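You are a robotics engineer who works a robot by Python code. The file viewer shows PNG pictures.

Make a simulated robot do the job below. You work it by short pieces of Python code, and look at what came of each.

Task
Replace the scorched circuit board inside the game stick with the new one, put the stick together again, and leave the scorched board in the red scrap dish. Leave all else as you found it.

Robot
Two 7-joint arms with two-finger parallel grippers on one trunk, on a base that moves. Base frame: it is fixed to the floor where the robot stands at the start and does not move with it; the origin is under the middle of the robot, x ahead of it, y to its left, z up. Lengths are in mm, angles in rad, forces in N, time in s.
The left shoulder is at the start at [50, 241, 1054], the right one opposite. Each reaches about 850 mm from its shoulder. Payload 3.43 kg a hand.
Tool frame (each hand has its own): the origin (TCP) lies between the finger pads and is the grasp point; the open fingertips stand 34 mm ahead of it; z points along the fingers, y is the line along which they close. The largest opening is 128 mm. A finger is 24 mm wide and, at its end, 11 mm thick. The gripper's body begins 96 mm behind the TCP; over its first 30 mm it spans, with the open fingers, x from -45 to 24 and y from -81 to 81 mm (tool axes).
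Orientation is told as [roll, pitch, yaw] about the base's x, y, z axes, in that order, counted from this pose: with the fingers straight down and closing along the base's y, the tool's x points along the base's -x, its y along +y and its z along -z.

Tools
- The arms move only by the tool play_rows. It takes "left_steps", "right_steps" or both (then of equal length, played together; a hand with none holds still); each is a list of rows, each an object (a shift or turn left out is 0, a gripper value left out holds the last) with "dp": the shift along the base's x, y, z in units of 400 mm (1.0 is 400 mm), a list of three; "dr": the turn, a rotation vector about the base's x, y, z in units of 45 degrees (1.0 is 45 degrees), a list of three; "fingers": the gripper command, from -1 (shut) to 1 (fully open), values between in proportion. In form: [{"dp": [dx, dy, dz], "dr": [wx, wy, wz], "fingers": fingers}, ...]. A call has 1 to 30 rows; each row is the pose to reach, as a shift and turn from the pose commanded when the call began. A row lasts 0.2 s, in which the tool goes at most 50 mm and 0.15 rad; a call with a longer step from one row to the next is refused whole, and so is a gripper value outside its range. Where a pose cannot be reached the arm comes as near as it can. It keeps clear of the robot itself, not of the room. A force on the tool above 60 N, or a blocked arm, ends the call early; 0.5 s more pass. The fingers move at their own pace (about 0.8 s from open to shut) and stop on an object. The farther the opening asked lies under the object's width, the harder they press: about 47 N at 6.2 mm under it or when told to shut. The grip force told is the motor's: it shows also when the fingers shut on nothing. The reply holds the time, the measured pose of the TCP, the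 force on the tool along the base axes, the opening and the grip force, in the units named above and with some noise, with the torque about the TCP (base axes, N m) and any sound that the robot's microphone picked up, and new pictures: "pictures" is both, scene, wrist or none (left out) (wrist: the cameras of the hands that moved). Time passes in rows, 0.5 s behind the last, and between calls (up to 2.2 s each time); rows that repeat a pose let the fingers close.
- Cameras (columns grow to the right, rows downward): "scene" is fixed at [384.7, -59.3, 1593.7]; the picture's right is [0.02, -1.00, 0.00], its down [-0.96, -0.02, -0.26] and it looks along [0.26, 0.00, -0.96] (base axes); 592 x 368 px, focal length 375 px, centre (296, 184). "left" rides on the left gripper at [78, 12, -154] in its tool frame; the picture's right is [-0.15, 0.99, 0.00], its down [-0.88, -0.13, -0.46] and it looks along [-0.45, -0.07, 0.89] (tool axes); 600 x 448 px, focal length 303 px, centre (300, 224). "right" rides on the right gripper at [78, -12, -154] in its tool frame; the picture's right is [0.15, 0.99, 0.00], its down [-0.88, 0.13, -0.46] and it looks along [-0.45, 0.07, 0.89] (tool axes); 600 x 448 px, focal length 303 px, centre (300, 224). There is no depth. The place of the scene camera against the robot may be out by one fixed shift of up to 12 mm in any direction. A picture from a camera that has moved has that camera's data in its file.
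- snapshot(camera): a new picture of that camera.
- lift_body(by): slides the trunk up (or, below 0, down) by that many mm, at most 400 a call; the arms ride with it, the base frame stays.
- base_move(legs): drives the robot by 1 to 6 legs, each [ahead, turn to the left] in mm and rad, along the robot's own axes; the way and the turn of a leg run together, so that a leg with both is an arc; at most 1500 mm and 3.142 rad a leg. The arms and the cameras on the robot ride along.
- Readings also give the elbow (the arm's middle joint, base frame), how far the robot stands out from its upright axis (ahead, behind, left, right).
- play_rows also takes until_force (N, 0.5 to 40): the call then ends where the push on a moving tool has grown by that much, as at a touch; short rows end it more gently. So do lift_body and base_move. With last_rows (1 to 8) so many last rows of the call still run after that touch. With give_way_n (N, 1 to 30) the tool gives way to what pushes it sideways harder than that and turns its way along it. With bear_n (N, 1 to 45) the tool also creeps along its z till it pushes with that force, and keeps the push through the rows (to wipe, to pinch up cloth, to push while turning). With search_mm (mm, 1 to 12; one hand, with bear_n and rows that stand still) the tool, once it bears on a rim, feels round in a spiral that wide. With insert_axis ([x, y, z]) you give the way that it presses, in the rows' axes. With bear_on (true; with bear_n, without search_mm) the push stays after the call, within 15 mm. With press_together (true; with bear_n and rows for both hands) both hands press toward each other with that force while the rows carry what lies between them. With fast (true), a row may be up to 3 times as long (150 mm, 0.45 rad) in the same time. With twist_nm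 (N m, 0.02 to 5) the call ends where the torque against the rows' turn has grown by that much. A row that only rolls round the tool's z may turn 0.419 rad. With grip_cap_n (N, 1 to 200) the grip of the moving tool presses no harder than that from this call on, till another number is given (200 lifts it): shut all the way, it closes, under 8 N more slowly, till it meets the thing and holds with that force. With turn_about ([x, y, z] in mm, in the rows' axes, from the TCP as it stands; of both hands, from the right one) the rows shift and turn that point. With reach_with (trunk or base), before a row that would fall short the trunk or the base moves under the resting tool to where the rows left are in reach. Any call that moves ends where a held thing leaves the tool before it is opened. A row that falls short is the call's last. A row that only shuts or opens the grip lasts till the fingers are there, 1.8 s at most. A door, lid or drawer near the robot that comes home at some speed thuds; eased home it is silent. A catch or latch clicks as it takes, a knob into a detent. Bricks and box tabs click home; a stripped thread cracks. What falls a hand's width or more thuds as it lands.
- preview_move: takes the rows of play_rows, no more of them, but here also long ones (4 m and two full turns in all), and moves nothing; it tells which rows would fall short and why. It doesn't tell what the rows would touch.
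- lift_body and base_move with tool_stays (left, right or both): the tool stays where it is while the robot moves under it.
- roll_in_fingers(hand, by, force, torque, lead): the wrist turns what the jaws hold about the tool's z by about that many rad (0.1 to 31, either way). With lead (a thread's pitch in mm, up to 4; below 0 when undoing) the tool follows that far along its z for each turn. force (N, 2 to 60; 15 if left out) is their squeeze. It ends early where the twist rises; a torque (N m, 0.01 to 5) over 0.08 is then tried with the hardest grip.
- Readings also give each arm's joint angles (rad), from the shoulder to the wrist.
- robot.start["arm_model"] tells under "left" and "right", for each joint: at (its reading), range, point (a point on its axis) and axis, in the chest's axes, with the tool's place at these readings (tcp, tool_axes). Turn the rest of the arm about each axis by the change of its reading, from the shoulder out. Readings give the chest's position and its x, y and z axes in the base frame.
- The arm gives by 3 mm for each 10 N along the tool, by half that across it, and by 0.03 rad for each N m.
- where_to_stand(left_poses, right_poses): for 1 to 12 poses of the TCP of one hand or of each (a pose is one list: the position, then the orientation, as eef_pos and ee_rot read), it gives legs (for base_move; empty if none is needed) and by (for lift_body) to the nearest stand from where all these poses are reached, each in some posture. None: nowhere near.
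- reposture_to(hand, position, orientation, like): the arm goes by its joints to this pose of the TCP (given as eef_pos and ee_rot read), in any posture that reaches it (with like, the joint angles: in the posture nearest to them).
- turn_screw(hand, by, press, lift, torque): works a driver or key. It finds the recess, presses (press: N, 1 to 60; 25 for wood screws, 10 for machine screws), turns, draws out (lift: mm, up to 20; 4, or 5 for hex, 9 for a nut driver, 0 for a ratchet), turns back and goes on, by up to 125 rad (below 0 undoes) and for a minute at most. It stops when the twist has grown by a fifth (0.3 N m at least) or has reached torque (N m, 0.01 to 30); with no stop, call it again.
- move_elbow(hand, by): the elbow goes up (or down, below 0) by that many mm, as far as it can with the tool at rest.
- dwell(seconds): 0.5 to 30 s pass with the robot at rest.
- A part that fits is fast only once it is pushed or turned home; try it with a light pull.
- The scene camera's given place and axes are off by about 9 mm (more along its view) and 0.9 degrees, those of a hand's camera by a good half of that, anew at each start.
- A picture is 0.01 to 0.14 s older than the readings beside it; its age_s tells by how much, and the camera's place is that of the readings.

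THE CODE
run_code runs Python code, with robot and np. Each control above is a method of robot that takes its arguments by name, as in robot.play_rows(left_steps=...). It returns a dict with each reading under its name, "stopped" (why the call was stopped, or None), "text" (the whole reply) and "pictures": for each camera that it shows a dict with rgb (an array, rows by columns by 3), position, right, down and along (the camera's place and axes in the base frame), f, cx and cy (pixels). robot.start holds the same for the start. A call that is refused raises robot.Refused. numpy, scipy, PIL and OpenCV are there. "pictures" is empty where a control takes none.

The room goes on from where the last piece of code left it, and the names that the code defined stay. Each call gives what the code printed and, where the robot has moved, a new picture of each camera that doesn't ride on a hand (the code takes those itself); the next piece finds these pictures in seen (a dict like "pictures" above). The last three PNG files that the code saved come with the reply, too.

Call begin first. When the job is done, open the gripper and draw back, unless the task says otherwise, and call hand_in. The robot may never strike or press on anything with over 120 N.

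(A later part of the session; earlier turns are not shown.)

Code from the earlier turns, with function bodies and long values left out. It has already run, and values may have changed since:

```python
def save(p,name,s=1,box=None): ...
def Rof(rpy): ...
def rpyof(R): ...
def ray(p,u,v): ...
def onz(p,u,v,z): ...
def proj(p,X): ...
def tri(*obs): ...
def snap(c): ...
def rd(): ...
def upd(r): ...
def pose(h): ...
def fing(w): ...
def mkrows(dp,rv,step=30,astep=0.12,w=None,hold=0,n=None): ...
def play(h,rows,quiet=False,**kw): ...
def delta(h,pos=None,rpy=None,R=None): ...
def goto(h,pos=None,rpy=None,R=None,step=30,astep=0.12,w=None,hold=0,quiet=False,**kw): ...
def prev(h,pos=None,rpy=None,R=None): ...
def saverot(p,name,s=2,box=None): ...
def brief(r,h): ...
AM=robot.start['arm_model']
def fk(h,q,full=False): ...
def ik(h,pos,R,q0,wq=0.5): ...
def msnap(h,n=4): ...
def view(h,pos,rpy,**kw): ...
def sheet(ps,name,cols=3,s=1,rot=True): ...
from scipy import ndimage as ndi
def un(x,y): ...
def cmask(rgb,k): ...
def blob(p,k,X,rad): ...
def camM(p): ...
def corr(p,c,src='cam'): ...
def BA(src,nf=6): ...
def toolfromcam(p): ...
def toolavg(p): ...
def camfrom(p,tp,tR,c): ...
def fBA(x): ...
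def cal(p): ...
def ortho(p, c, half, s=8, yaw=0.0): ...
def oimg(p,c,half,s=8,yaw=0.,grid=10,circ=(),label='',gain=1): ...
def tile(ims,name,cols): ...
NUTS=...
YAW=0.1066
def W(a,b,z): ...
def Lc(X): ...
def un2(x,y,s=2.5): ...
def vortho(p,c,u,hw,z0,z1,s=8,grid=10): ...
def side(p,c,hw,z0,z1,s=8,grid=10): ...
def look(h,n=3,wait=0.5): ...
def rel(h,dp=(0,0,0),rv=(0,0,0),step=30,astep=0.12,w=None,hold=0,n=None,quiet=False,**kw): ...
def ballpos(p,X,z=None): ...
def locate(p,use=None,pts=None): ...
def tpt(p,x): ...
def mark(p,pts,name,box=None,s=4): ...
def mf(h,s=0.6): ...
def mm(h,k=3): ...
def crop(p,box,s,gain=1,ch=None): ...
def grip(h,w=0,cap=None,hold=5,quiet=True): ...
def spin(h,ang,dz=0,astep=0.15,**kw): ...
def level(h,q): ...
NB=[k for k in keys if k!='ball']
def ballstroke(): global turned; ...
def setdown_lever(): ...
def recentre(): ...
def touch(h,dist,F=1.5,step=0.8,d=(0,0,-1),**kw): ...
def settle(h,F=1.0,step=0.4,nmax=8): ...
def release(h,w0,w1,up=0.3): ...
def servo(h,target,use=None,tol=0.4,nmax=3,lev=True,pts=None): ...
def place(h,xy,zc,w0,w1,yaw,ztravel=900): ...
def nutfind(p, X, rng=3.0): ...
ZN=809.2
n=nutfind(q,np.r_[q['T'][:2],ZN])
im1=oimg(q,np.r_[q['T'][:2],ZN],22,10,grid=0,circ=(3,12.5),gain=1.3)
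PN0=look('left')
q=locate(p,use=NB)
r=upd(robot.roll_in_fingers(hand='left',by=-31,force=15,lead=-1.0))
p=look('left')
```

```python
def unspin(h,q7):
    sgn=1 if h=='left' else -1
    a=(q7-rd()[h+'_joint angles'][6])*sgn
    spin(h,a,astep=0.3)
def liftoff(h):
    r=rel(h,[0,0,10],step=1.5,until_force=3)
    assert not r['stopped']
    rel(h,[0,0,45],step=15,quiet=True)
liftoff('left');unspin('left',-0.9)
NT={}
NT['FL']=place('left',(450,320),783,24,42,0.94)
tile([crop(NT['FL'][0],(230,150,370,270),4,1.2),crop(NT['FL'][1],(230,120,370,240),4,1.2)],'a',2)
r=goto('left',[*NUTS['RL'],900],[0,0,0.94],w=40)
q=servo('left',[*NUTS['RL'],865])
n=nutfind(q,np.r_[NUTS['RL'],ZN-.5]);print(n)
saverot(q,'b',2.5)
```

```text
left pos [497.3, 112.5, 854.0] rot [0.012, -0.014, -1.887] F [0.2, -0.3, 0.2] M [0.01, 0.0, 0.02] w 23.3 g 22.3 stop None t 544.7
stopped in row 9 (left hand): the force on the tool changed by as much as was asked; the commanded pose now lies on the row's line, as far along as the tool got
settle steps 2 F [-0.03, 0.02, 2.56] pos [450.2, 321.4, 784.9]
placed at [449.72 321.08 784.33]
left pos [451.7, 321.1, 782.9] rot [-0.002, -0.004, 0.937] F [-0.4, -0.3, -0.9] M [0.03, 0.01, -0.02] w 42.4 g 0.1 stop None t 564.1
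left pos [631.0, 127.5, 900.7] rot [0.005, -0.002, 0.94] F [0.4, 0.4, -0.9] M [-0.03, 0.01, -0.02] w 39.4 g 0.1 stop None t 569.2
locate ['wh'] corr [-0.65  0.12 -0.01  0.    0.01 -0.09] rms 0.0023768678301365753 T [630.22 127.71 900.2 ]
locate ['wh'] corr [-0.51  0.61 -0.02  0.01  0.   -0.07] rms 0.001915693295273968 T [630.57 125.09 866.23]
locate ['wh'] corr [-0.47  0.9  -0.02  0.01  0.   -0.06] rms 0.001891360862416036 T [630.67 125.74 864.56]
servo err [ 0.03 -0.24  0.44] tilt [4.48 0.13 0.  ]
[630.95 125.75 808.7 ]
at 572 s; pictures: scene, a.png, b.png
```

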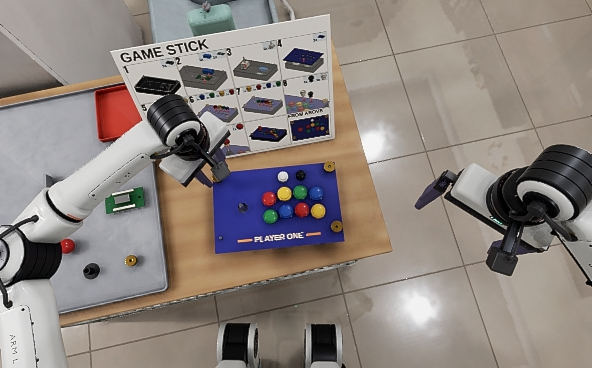

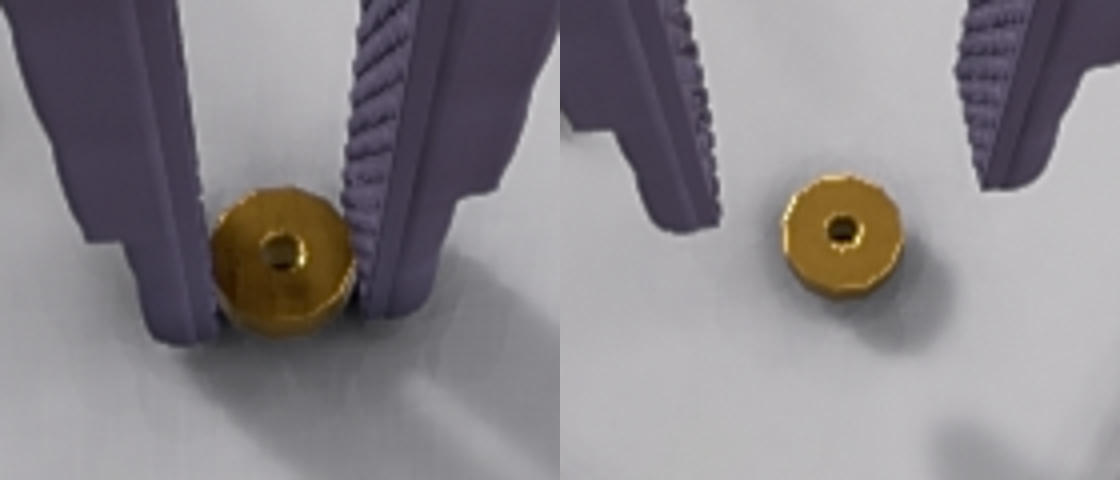

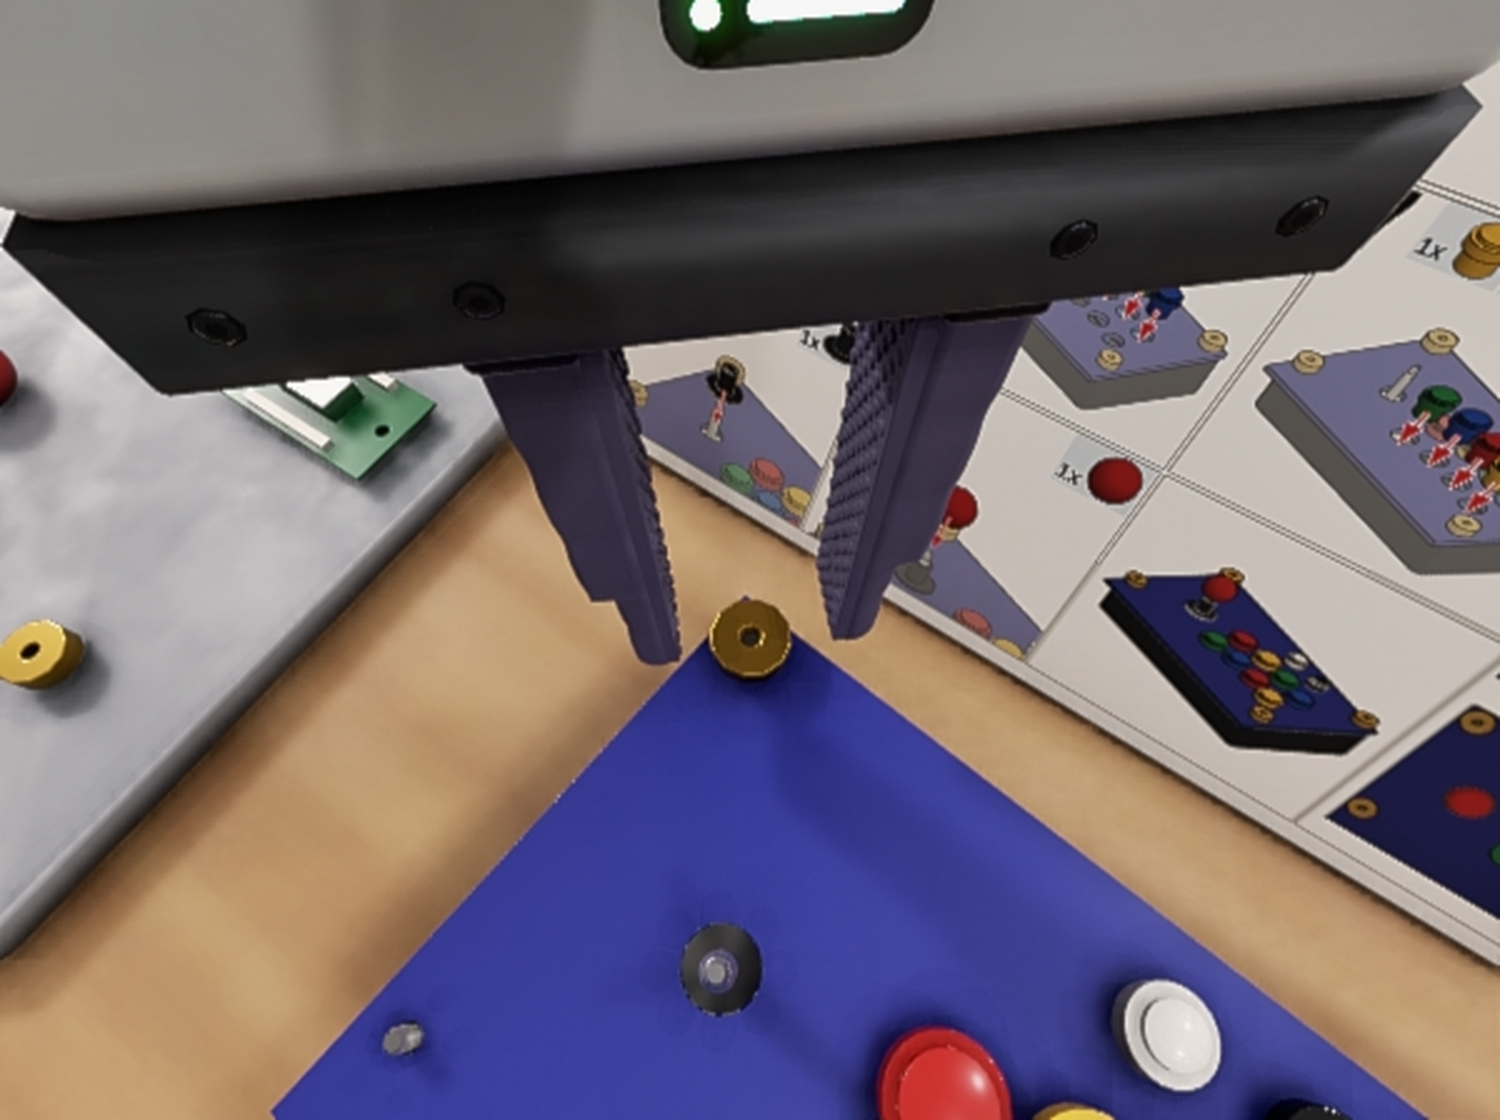

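```python
ZN=808.6
def nutservo(h,X,dz,tol=0.45,nmax=3):
    # bring TCP over the nut found near X, at dz above its top
    for i in range(nmax+1):
        p=look(h);n=nutfind(p,X);d=n+[0,0,dz]-p['T'];lv=level(h,p)
        if (np.linalg.norm(d[:2])<tol and abs(d[2])<1.2) or i==nmax: break
        rel(h,d,rv=lv if np.linalg.norm(lv)>0.004 else (0,0,0),step=8,quiet=True,**({'until_force':4} if d[2]<-3 else {}))
    print('nut',n,'err',d,'tilt',lv*1000);return p,n
p,n=nutservo('left',np.r_[NUTS['RL'],ZN],25)
im1=oimg(p,n,18,14,grid=0,gain=1.3)
r=grip('left',0,20,quiet=False);mm('left',2)
p=look('left');tile([im1,oimg(p,n,18,14,grid=0,gain=1.3)],'a',2)
for i in range(5):
    r=rel('left',rv=[0,0,0.02],n=1,quiet=True); f,m=mm('left',2)
    if abs(m[2])>0.4: break
```

```text
nut [630.2 125.5 808.6] err [ 0.04 -0.45  0.56] tilt [4.54 0.98 0.  ]
left pos [631.3, 125.8, 833.5] rot [-0.006, 0.003, 0.941] F [-1.1, 1.1, 0.3] M [0.01, 0.05, 0.04] w 23.6 g 18.5 stop None t 579.5
   F [0.06 0.11 0.12] M [0.02 0.04 0.01] yaw 0.939 z 833.5 q7 -1.283
   F [-0.8   0.3  -0.02] M [-0.04 -0.05 -0.02] yaw 0.957 z 833.5 q7 -1.269
   F [0.04 0.17 0.03] M [ 0.03  0.01 -0.03] yaw 0.974 z 833.5 q7 -1.253
   F [-0.05  0.16  0.33] M [-0.04  0.05 -0.03] yaw 0.993 z 833.5 q7 -1.23
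   F [-0.27  0.07 -0.06] M [ 0.06  0.   -0.01] yaw 1.012 z 833.5 q7 -1.211
   F [0.09 0.15 0.14] M [-0.01  0.07 -0.04] yaw 1.035 z 833.5 q7 -1.19
at 588 s; pictures: scene, a.png
```

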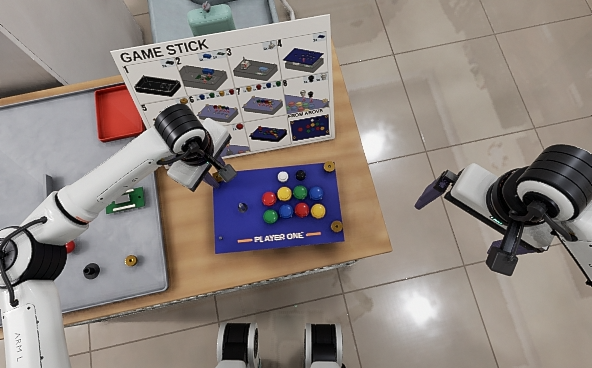

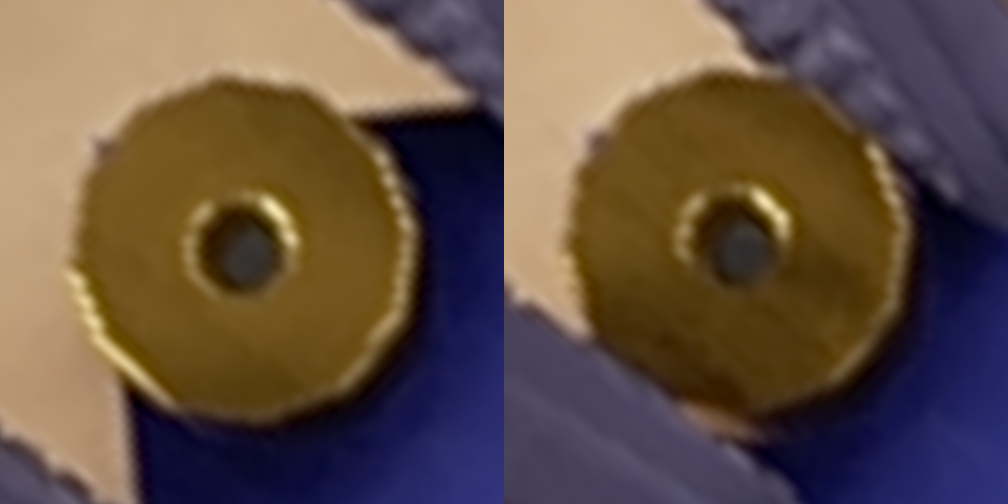

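```python
r=upd(robot.roll_in_fingers(hand='left',by=-31,force=15,lead=-1.0));brief(r,'left');print(r['left_joint angles'])
p=look('left');saverot(p,'a',2)
```

```text
left pos [632.0, 125.3, 837.0] rot [0.006, -0.013, -1.399] F [0.3, -0.8, -0.4] M [0.02, 0.02, -0.01] w 37.6 g 0.1 stop None t 650.2
   >> fingers rolled: -16.406
   >> strokes: 6
[1.459, 0.422, -1.321, 1.363, -1.716, 1.733, 2.658]
at 651 s; pictures: scene, a.png
```

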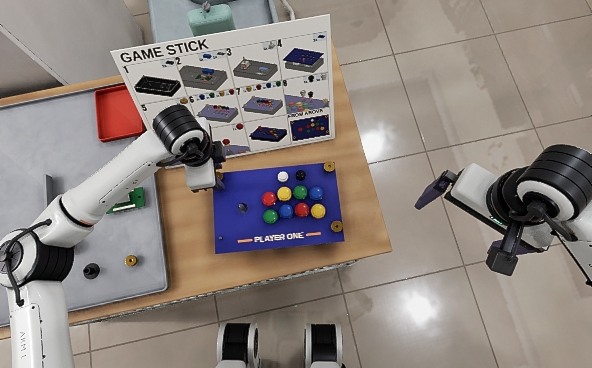

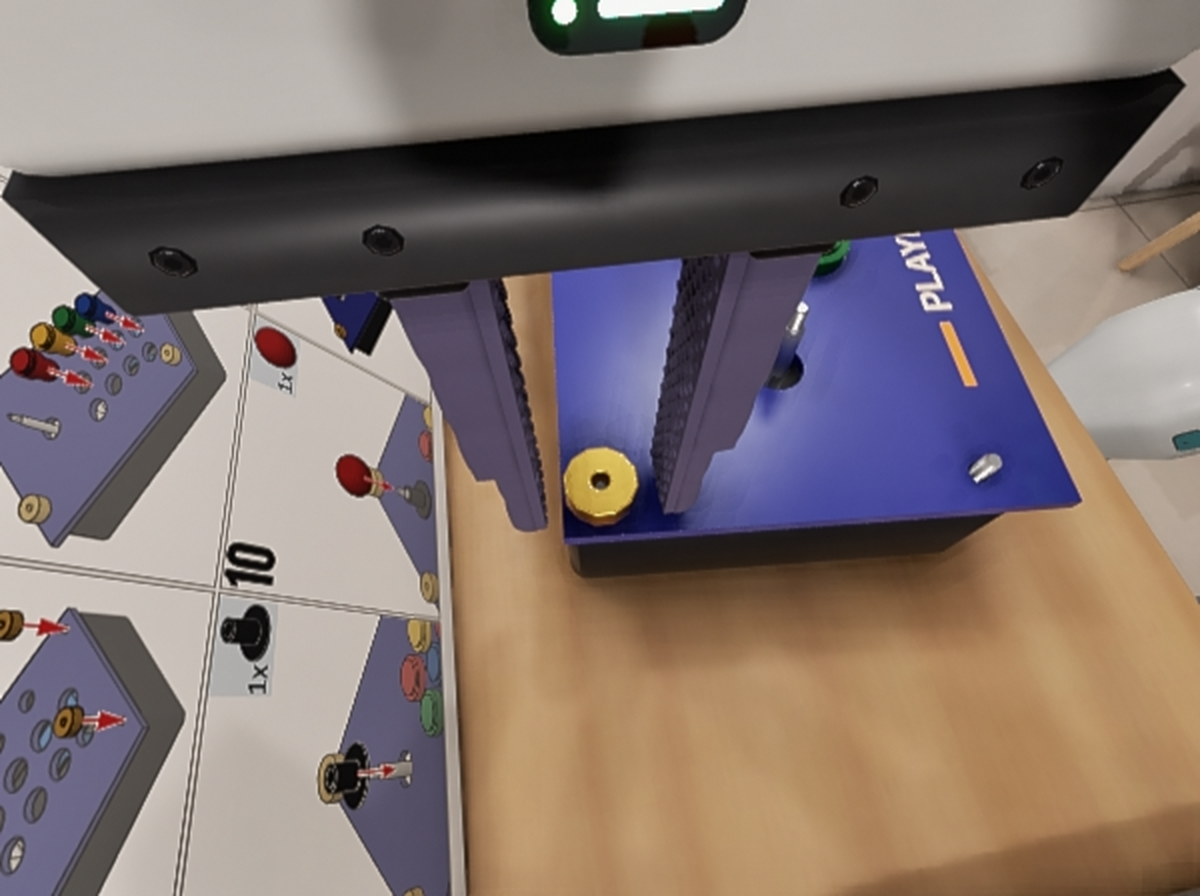

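```python
r=upd(robot.roll_in_fingers(hand='left',by=-31,force=15,lead=-1.0));brief(r,'left');print(r['left_joint angles'])
p=look('left');saverot(p,'a',2)
```

```text
left pos [632.0, 125.9, 843.4] rot [0.013, -0.007, -1.397] F [-0.2, -0.3, -0.1] M [0.0, -0.01, 0.02] w 23.7 g 12.7 stop it has come off its thread and is still held t 694.0
   >> fingers rolled: -9.425
   >> strokes: 4
[1.459, 0.417, -1.3, 1.368, -1.73, 1.756, 2.665]
at 695 s; pictures: scene, a.png
```

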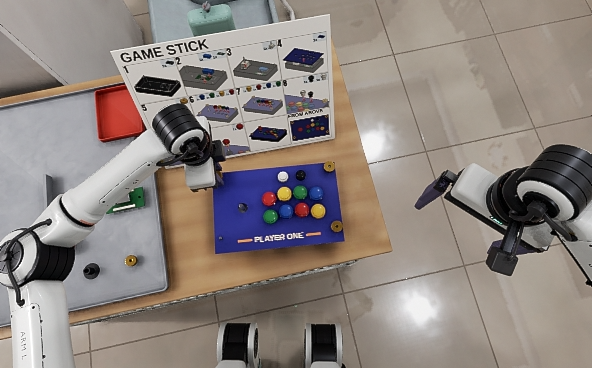

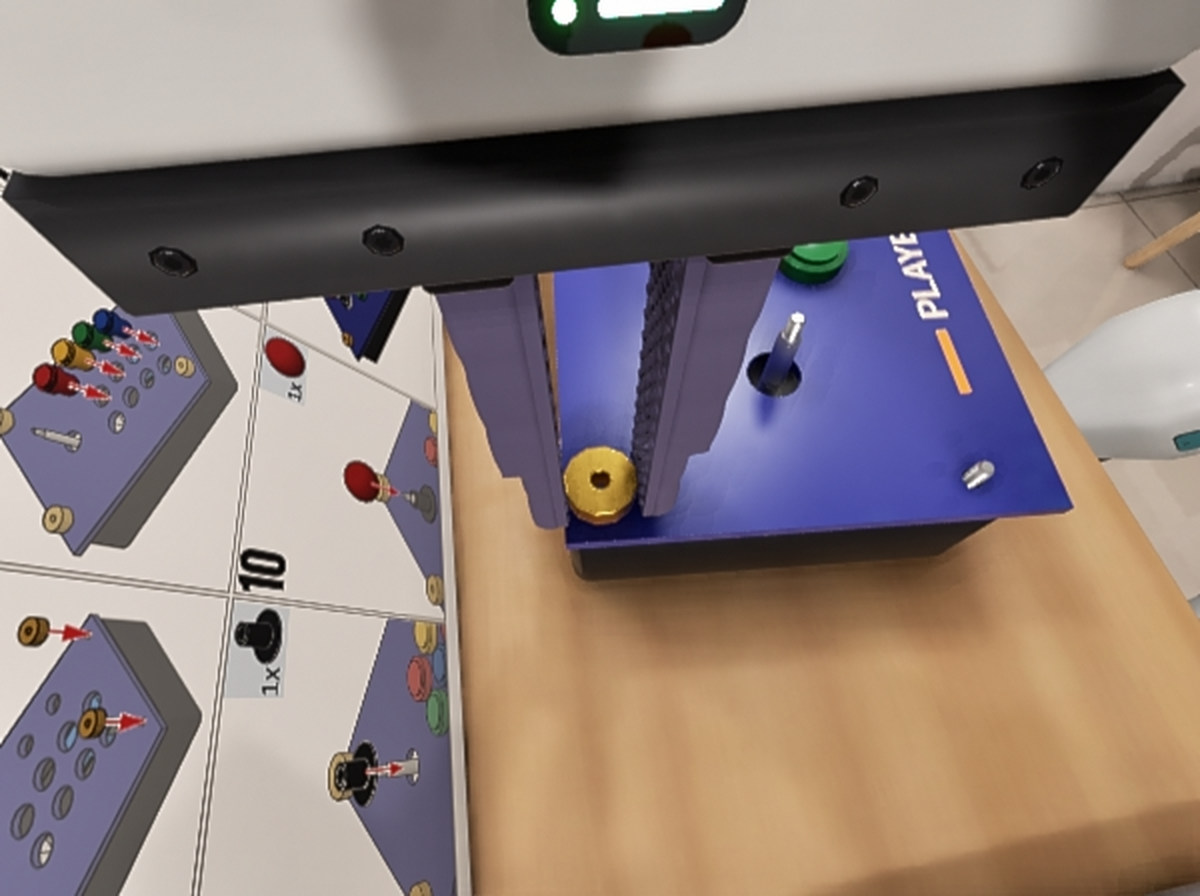

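```python
liftoff('left');unspin('left',-1.2)
NT['RL']=place('left',(505,350),783.5,24,42,0.94)
r=goto('left',[520,380,960],[0,0,0.6])
r=goto('right',[*NUTS['FR'],900],[0,0,-0.9],w=40)
p,n=nutservo('right',np.r_[NUTS['FR'],ZN],55)
p,n=nutservo('right',n,25)
tile([crop(NT['RL'][1],(230,120,370,240),4,1.2),oimg(p,np.r_[p['T'][:2],ZN],22,10,grid=0,circ=(3,12),gain=1.3)],'a',2);saverot(p,'b',2)
```

```text
left pos [632.6, 126.0, 854.6] rot [0.013, -0.007, -1.397] F [-0.5, 0.4, -0.8] M [-0.03, -0.02, 0.03] w 23.6 g 17.7 stop None t 696.2
stopped in row 13 (left hand): the force on the tool changed by as much as was asked; the commanded pose now lies on the row's line, as far along as the tool got
settle steps 3 F [-0.3, 0.28, 2.12] pos [505.7, 350.9, 784.4]
placed at [504.67 351.06 783.75]
left pos [505.3, 350.0, 782.6] rot [0.003, 0.003, 0.933] F [0.6, 0.7, -0.3] M [-0.02, 0.0, -0.02] w 41.6 g 0.0 stop None t 718.0
left pos [519.8, 379.7, 958.5] rot [0.003, 0.003, 0.606] F [-0.4, -0.7, 0.4] M [0.01, 0.0, -0.02] w 41.6 g 0.0 stop None t 721.9
right pos [522.3, -136.8, 898.4] rot [-0.006, 0.001, -0.901] F [-0.7, -0.1, -0.3] M [-0.02, 0.02, 0.01] w 40.2 g 0.0 stop None t 724.0
nut [ 522.7  -138.75  808.6 ] err [-0.07 -0.26  0.13] tilt [-5.73  4.9   0.  ]
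nut [ 522.7  -138.25  808.6 ] err [ 0.29 -0.18  0.53] tilt [3.57 3.25 0.  ]
at 732 s; pictures: scene, a.png, b.png
```

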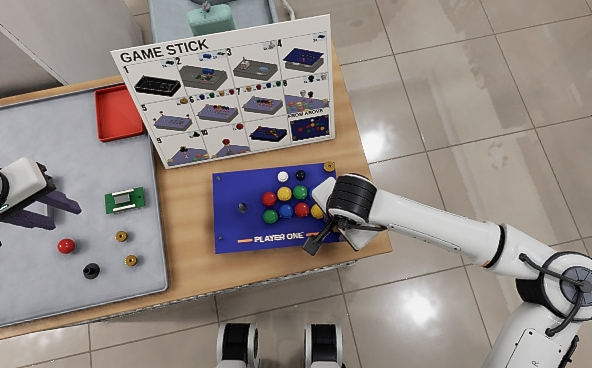

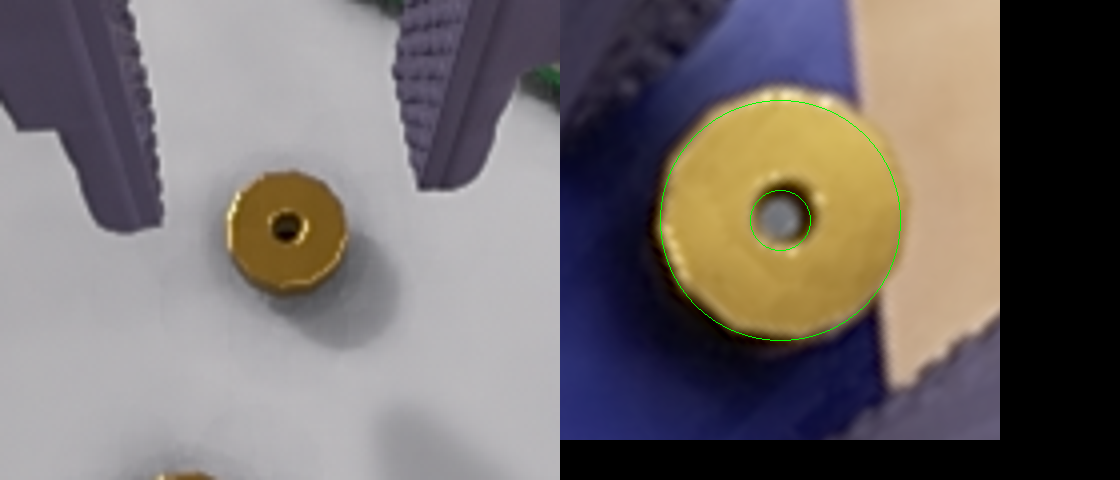

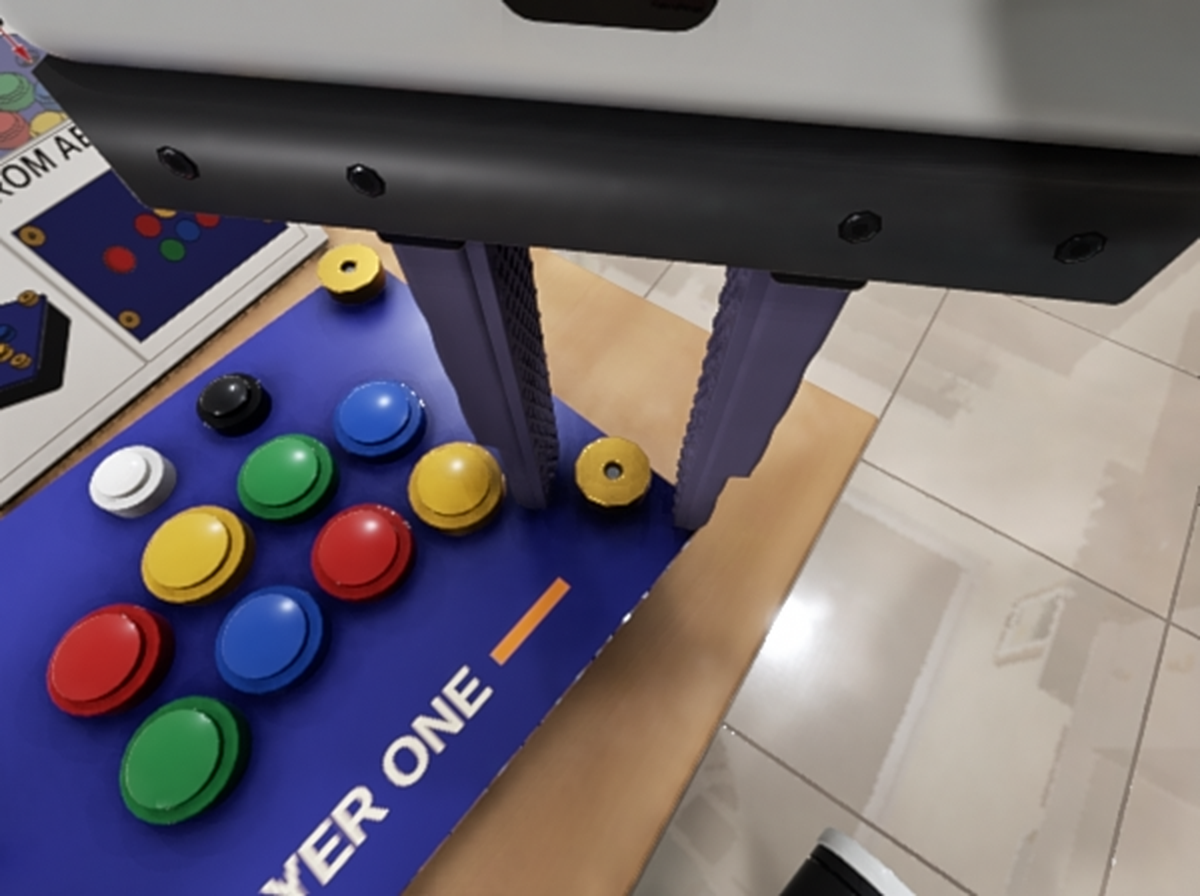

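```python
r=grip('right',0,20,quiet=False);mm('right',2)
for i in range(3):
    r=rel('right',rv=[0,0,0.02],n=1,quiet=True); f,m=mm('right',2)
    if abs(m[2])>0.4: break
def undo(h):
    for i in range(3):
        r=upd(robot.roll_in_fingers(hand=h,by=-31,force=15,lead=-1.0));brief(r,h);print(r[h+'_joint angles'])
        if r['stopped']: break
    return r
r=undo('right')
p=look('right');saverot(p,'a',2)
```

```text
right pos [522.8, -139.7, 832.5] rot [-0.001, 0.003, -0.896] F [1.0, 3.9, -0.3] M [-0.03, 0.02, 0.01] w 24.1 g 18.2 stop None t 734.8
   F [ 0.71  3.08 -0.07] M [0.01 0.05 0.01] yaw -0.896 z 832.5 q7 -1.026
   F [0.58 2.51 0.09] M [ 0.07  0.04 -0.04] yaw -0.882 z 832.5 q7 -1.038
   F [0.56 2.77 0.04] M [ 0.06  0.01 -0.02] yaw -0.865 z 832.5 q7 -1.056
   F [ 0.29  0.41 -0.11] M [ 0.01 -0.02 -0.04] yaw -0.839 z 832.5 q7 -1.079
right pos [523.2, -138.1, 835.7] rot [0.001, -0.003, 0.744] F [0.2, -0.1, -0.2] M [0.03, 0.01, -0.02] w 38.3 g 0.0 stop None t 810.9
   >> fingers rolled: -17.279
   >> strokes: 7
[1.426, 0.641, -1.333, 1.881, -1.639, 1.745, -2.663]
right pos [523.4, -140.3, 842.3] rot [0.006, -0.003, 0.754] F [0.4, -0.3, -0.6] M [0.02, -0.01, 0.0] w 24.3 g 12.5 stop it has come off its thread and is still held t 853.7
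   >> fingers rolled: -9.425
   >> strokes: 4
[1.443, 0.642, -1.34, 1.876, -1.62, 1.742, -2.677]
at 854 s; pictures: scene, a.png
```

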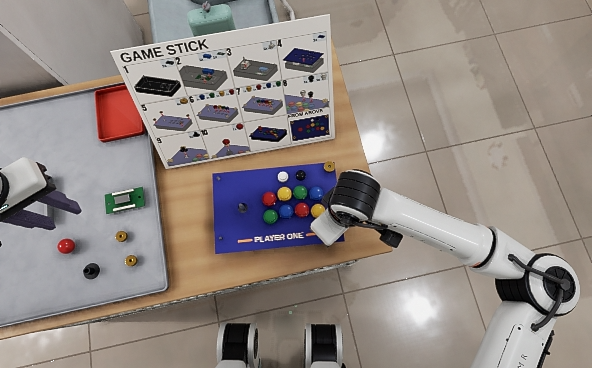

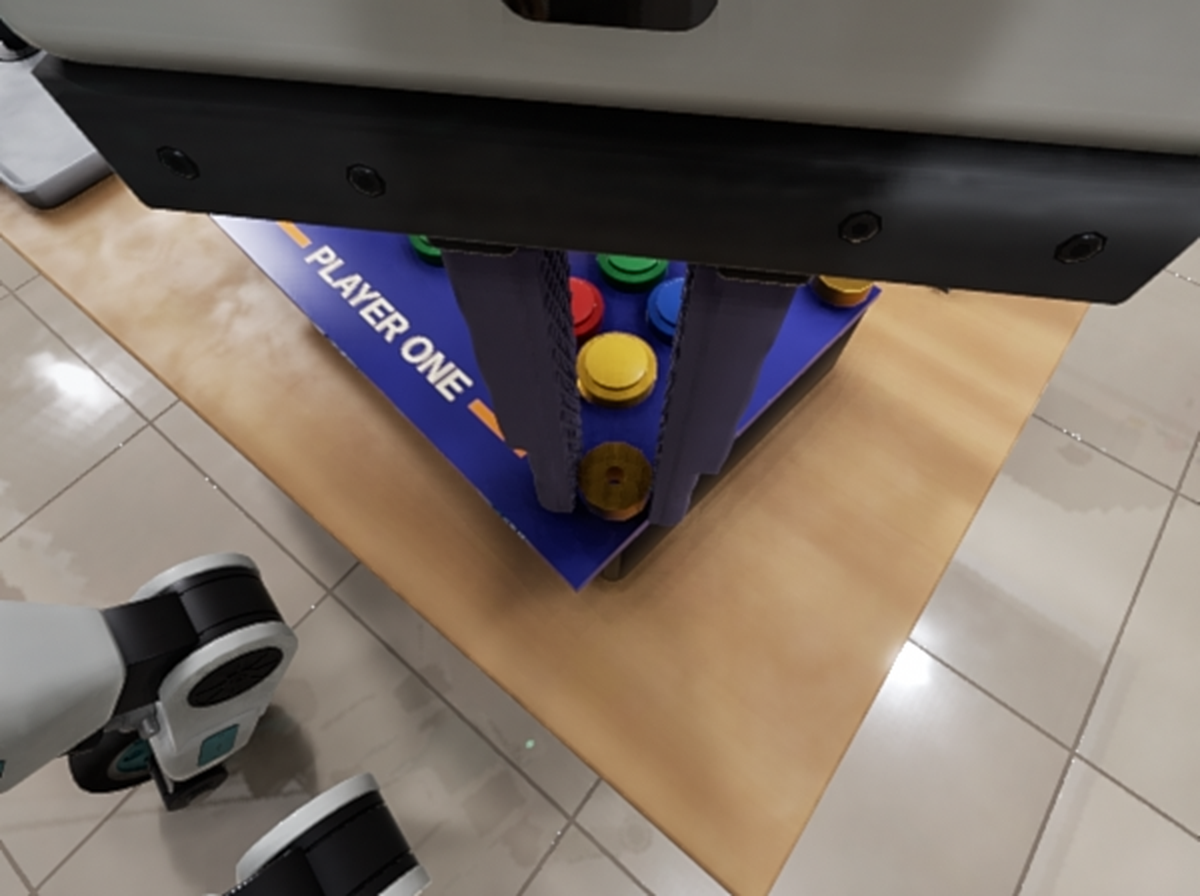

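```python
liftoff('right');unspin('right',-1.0)
NT['FR']=place('right',(570,-205),777,24,42,-0.9)
r=goto('right',[*NUTS['RR'],900],[0,0,-0.9],w=40)
p,n=nutservo('right',np.r_[NUTS['RR'],ZN],55)
p,n=nutservo('right',n,25)
tile([crop(NT['FR'][1],(230,120,370,240),4,1.2),oimg(p,np.r_[p['T'][:2],ZN],22,10,grid=0,circ=(3,12),gain=1.3)],'a',2);saverot(p,'b',2)
```

```text
right pos [523.2, -138.7, 852.7] rot [0.006, -0.003, 0.754] F [0.6, -0.7, -0.8] M [0.01, -0.04, 0.02] w 23.9 g 18.0 stop None t 856.0
stopped in row 12 (right hand): the force on the tool changed by as much as was asked; the commanded pose now lies on the row's line, as far along as the tool got
settle steps 3 F [-0.15, -0.5, 2.11] pos [569.5, -204.4, 778.2]
placed at [ 570.02 -204.61  778.49]
right pos [570.3, -204.7, 777.4] rot [0.001, -0.004, -0.901] F [0.2, 1.2, -0.4] M [-0.04, 0.0, -0.03] w 41.8 g 0.1 stop None t 875.6
right pos [656.5, -125.9, 898.8] rot [-0.002, 0.0, -0.898] F [0.4, 0.5, 0.0] M [0.0, 0.02, 0.01] w 40.9 g 0.1 stop None t 880.1
nut [ 657.9 -123.4  808.6] err [-0.17 -0.38 -0.51] tilt [-7.31 -0.93 -0.  ]
nut [ 658.15 -123.9   808.6 ] err [-0.36 -0.01  0.68] tilt [ 1.1  -2.46  0.  ]
at 888 s; pictures: scene, a.png, b.png
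```

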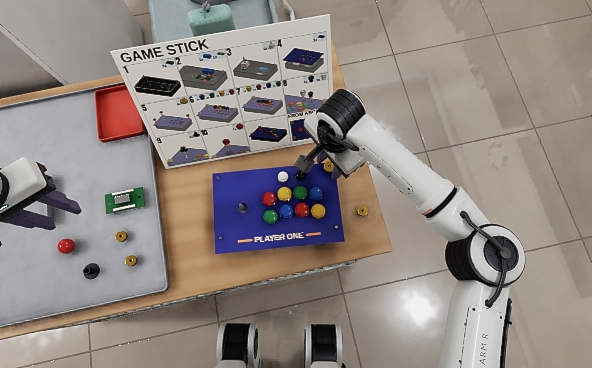

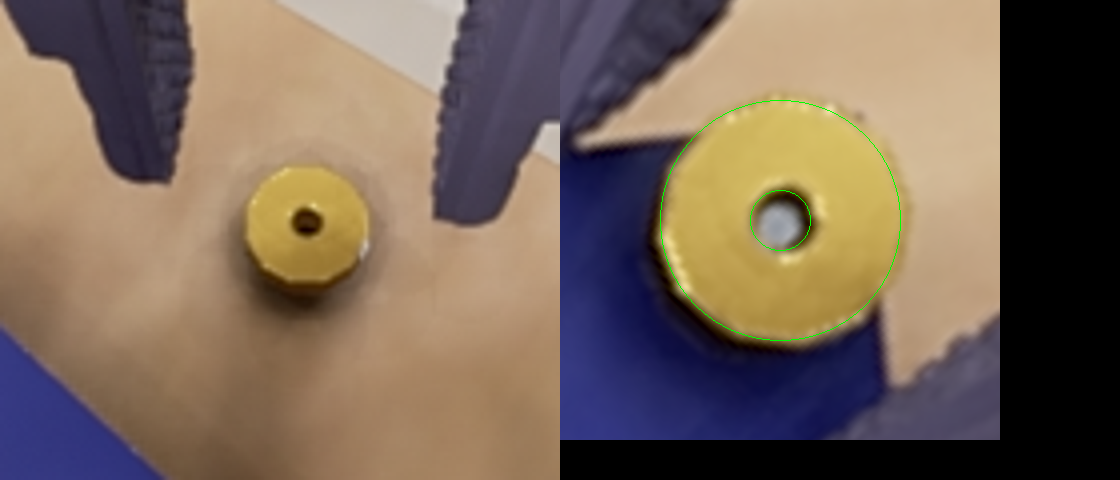

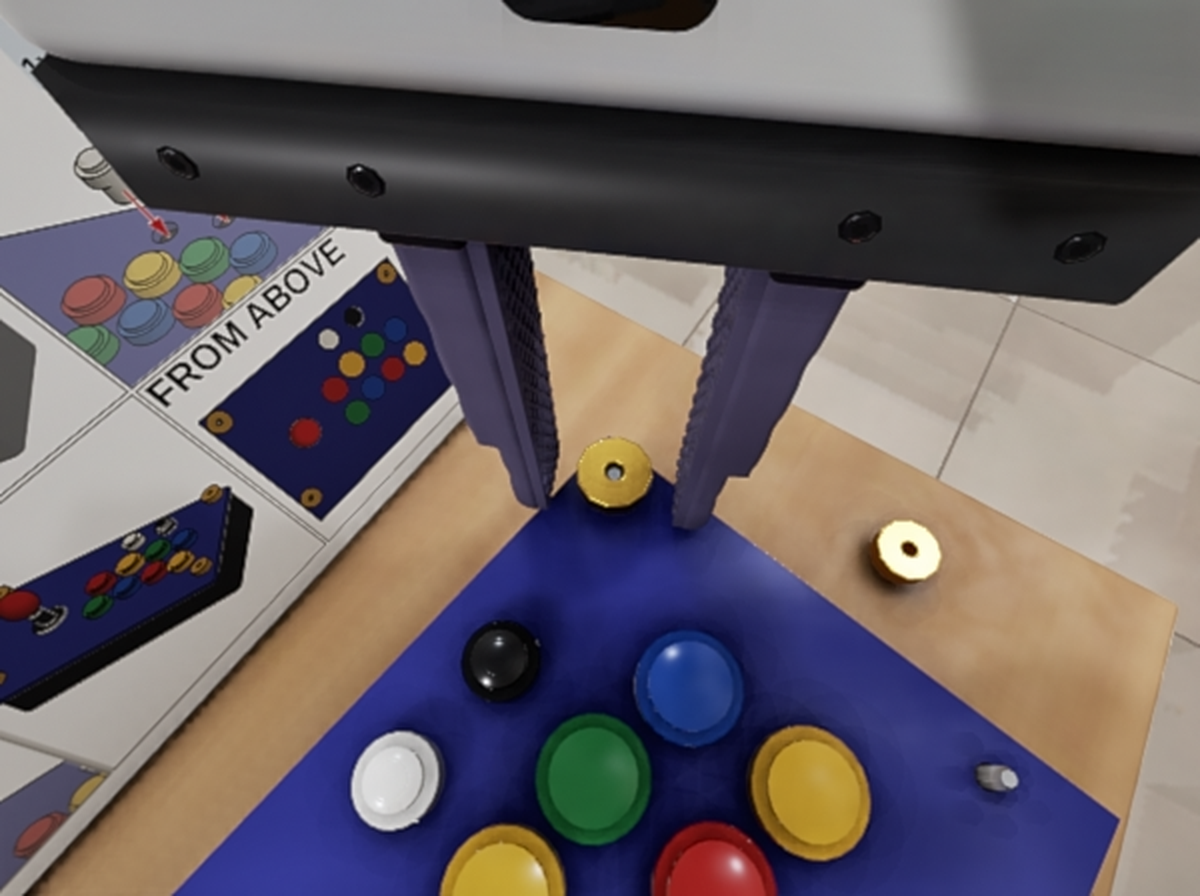

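```python
r=grip('right',0,20,quiet=False);mm('right',2)
r=undo('right')
p=look('right');saverot(p,'a',2)
```

```text
right pos [658.6, -123.5, 832.8] rot [-0.001, 0.001, -0.9] F [0.1, 0.5, 0.4] M [0.03, 0.01, -0.03] w 24.3 g 18.0 stop None t 889.9
   F [0.37 0.15 0.11] M [ 0.05  0.01 -0.01] yaw -0.9 z 832.8 q7 -1.414
right pos [658.9, -124.1, 834.7] rot [-0.014, -0.01, 0.327] F [0.2, 0.4, 0.2] M [-0.03, 0.0, 0.0] w 38.3 g 0.0 stop None t 961.9
   >> fingers rolled: -16.93
   >> strokes: 6
[1.552, 0.363, -1.487, 1.208, -1.63, 1.637, -2.627]
right pos [656.9, -125.6, 841.4] rot [-0.003, -0.01, 0.339] F [-0.5, -0.4, -0.4] M [0.0, -0.01, 0.02] w 23.9 g 12.1 stop it has come off its thread and is still held t 1005.3
   >> fingers rolled: -9.425
   >> strokes: 4
[1.56, 0.37, -1.478, 1.215, -1.62, 1.642, -2.639]
at 1006 s; pictures: scene, a.png
```

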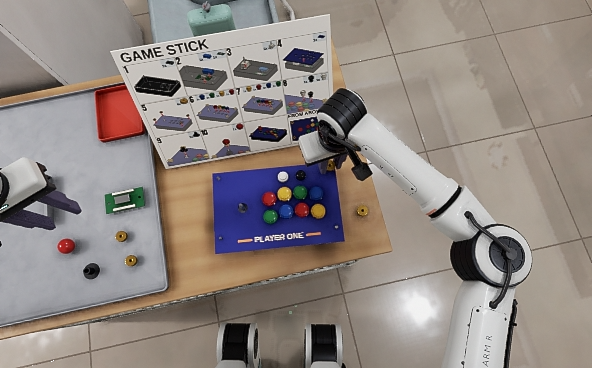

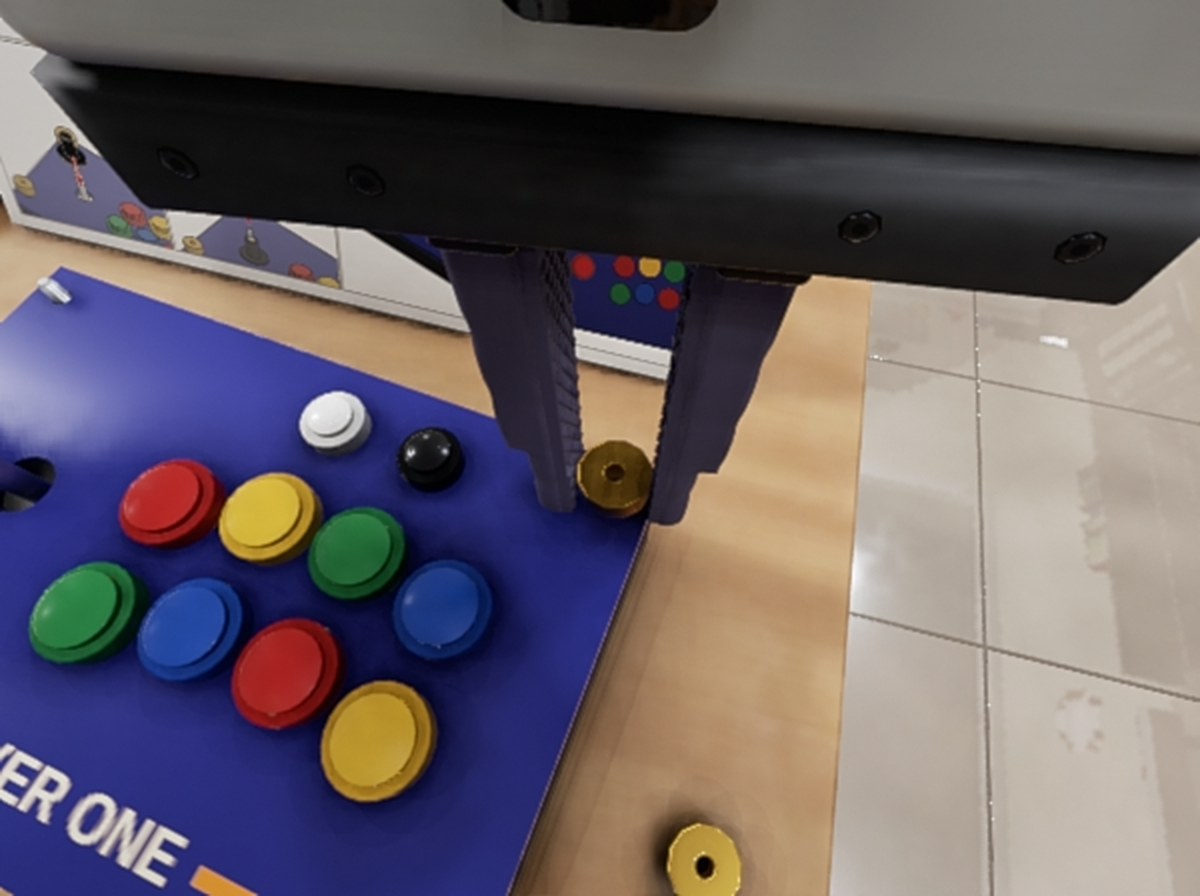

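```python
liftoff('right');unspin('right',-1.3)
NT['RR']=place('right',(635,-195),778,24,42,-0.9)
r=goto('right',[570,-40,960],[0,0,0.1],w=128,hold=1)
p=look('right');q=locate(p,use=NB);saverot(p,'a',2.5);PREF=q
def Rh(up=1,yaw=YAW):
    z=np.array([np.cos(yaw),np.sin(yaw),0]);y=np.array([0,0,1.])*up;x=np.cross(y,z);return np.array([x,y,z]).T
for up in (1,-1):
    R=Rh(up);print(up,rpyof(R),'camera side',R[:,0])
    print(robot.where_to_stand(right_poses=[list(W(-116,-15,794))+list(rpyof(R)),list(W(-160,-15,794))+list(rpyof(R)),list(W(-116,-15,880))+list(rpyof(R)),list(W(-116,-330,880))+list(rpyof(R))])['text'])
```

```text
right pos [657.4, -125.7, 851.5] rot [-0.003, -0.01, 0.339] F [0.6, 0.4, 0.5] M [-0.02, 0.01, 0.01] w 23.9 g 18.0 stop None t 1007.7
stopped in row 13 (right hand): the force on the tool changed by as much as was asked; the commanded pose now lies on the row's line, as far along as the tool got
settle steps 2 F [0.06, 0.08, 2.08] pos [636.0, -194.4, 777.8]
placed at [ 635.77 -195.11  778.66]
right pos [635.5, -194.7, 776.8] rot [0.001, -0.002, -0.895] F [0.3, 0.3, 0.0] M [-0.04, 0.0, 0.01] w 41.9 g 0.0 stop None t 1025.8
right pos [568.6, -40.8, 958.3] rot [0.003, 0.0, 0.1] F [0.4, 0.3, 0.2] M [-0.01, -0.03, 0.0] w 128.2 g 0.1 stop None t 1031.2
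locate ['b1', 'b2', 'wh', 'y1', 'y2', 'g1', 'g2', 'r1', 'r2'] corr [-0.12  0.18 -0.48 -0.02  0.   -0.62] rms 0.09274929064223511 T [569.18 -40.03 958.7 ]
1 [ 1.57  0.   -1.46] camera side [-0.11  0.99  0.  ]
legs: [[0.0, -1.107], [-167.7, 0.0], [0.0, 1.107]]
by: 0.0
-1 [-1.57  0.    1.68] camera side [ 0.11 -0.99  0.  ]
legs: [[-150.0, 0.0]]
by: 0.0
at 1032 s; pictures: scene, a.png
```

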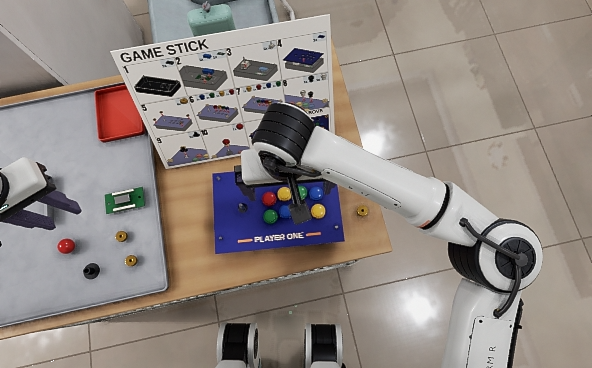

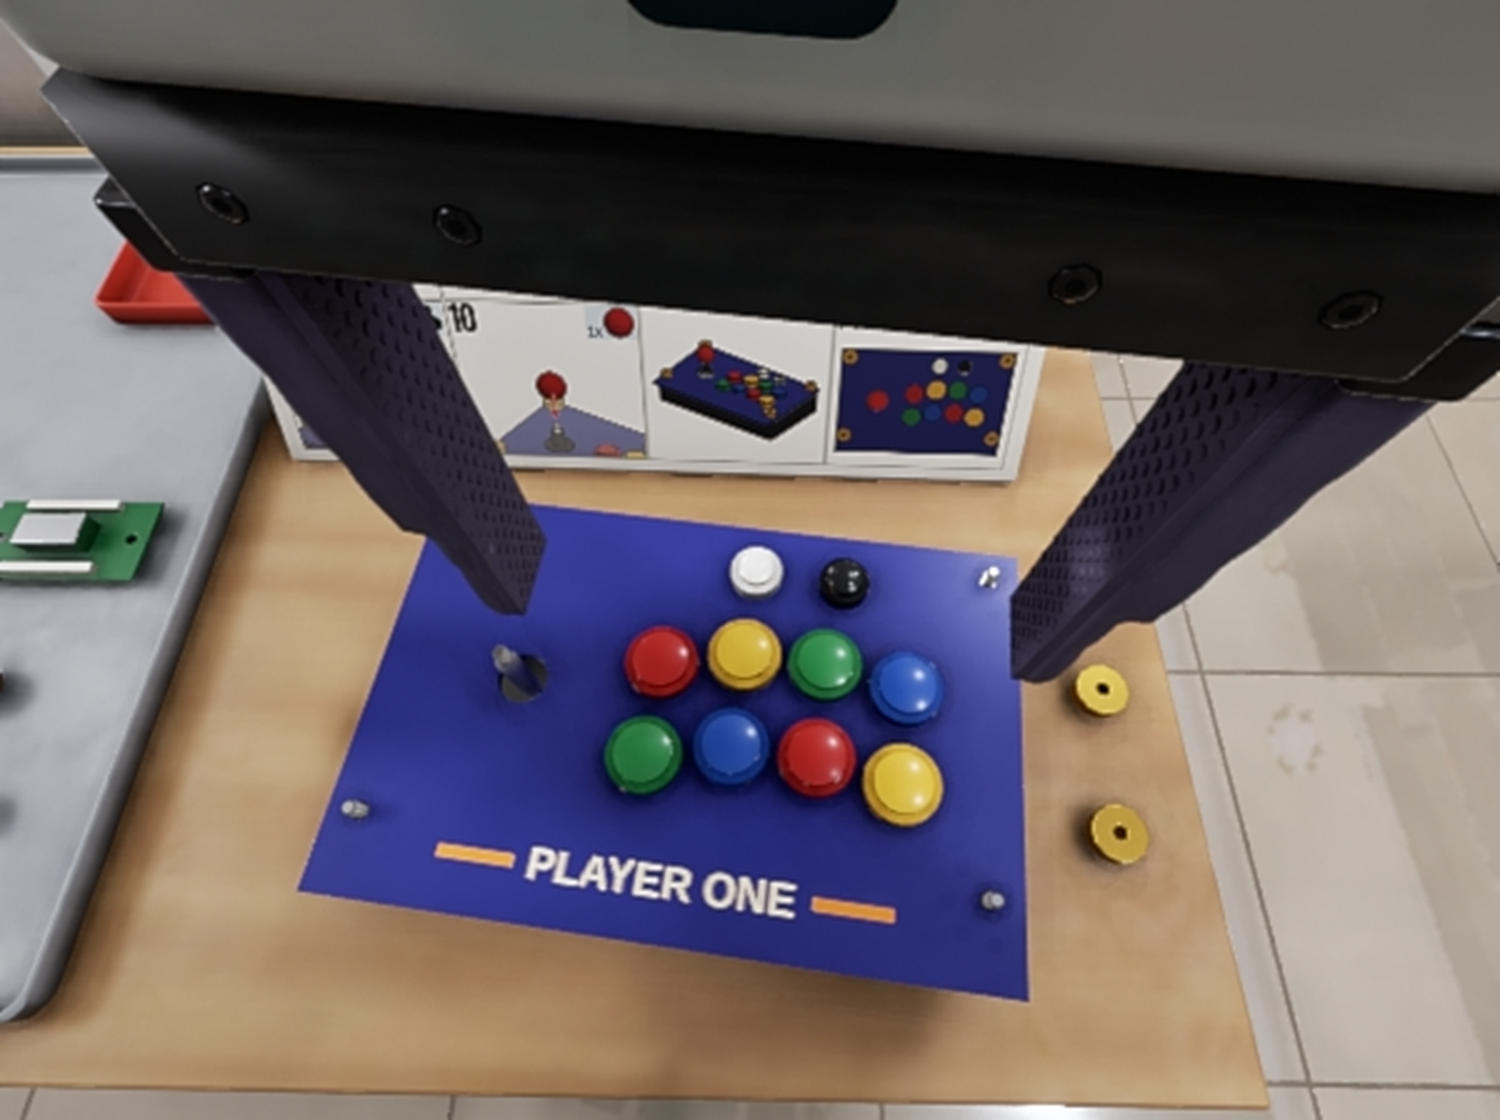

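```python
for up in (1,-1):
    R=Rh(up)
    print(up,robot.where_to_stand(right_poses=[list(W(-116,-15,794))+list(rpyof(R)),list(W(-142,-15,794))+list(rpyof(R)),list(W(-116,-15,870))+list(rpyof(R))])['text'])
rng=np.random.default_rng(0)
rg=np.array(AM['right']['range'])
for back in (95,150,200):
  for up in (1,-1):
    sols=[]
    for t in range(25):
        q0=rg[:,0]+(rg[:,1]-rg[:,0])*rng.random(7)
        q,e=ik('right',W(-116,-15,794)+[back,0,0],Rh(up),q0,wq=0.05)
        if e<1:
            mar=np.min(np.minimum(q-rg[:,0],rg[:,1]-q));el=fk('right',q,True)[2][3]-[back,0,0]
            sols.append((mar,q,el))
    sols.sort(key=lambda s:-s[0])
    for s in sols[:3]: print(back,up,round(s[0],2),s[1],s[2].round())
```

```text
1 legs: [[0.0, -1.107], [-167.7, 0.0], [0.0, 1.107]]
by: 0.0
-1 legs: [[-75.0, 0.0]]
by: 0.0
95 1 0.53 [ 0.02  0.28 -0.96  1.99  1.9   0.92 -0.25] [  68. -310.  755.]
95 1 0.53 [ 0.23  0.38 -1.18  1.99  1.99  1.13 -0.15] [ 122. -340.  772.]
95 1 0.24 [ 1.04  0.36 -2.04  1.99  2.45  1.76  0.32] [ 300. -332.  899.]
95 -1 0.52 [ 0.39  0.43 -1.35  1.99 -1.08 -1.27 -0.08] [ 163. -353.  790.]
95 -1 0.52 [ 0.5   0.45 -1.47  1.99 -1.02 -1.37 -0.02] [ 189. -357.  805.]
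95 -1 0.52 [ 0.56  0.45 -1.53  1.99 -0.99 -1.41  0.01] [ 202. -358.  814.]
150 1 0.65 [ 0.47  0.4  -1.28  1.86  2.15  1.18 -0.04] [ 132. -344.  799.]
150 1 0.57 [ 0.07  0.17 -0.81  1.86  1.97  0.76 -0.31] [  28. -279.  750.]
150 1 0.44 [ 0.97  0.41 -1.84  1.86  2.43  1.53  0.27] [ 232. -345.  887.]
150 -1 0.65 [ 0.31  0.34 -1.1   1.86 -1.06 -1.03 -0.14] [  94. -327.  776.]
150 -1 0.65 [ 0.35  0.36 -1.14  1.86 -1.05 -1.06 -0.12] [ 102. -332.  780.]
150 -1 0.65 [ 0.52  0.41 -1.33  1.86 -0.97 -1.21 -0.02] [ 142. -347.  805.]
200 1 0.54 [ 0.19  0.14 -0.77  1.72  2.03  0.71 -0.3 ] [  16. -269.  756.]
200 1 0.43 [ 0.1   0.03 -0.64  1.72  1.99  0.58 -0.4 ] [  -9. -238.  750.]
200 1 0.41 [ 0.97  0.39 -1.75  1.72  2.45  1.37  0.28] [ 184. -341.  888.]
200 -1 0.79 [ 0.67  0.39 -1.38  1.72 -0.87 -1.17  0.07] [ 129. -341.  829.]
200 -1 0.79 [ 0.7   0.4  -1.42  1.72 -0.85 -1.19  0.09] [ 135. -342.  834.]
200 -1 0.7 [ 0.87  0.41 -1.62  1.72 -0.76 -1.31  0.21] [ 166. -344.  866.]
at 1032 s; pictures: scene
```

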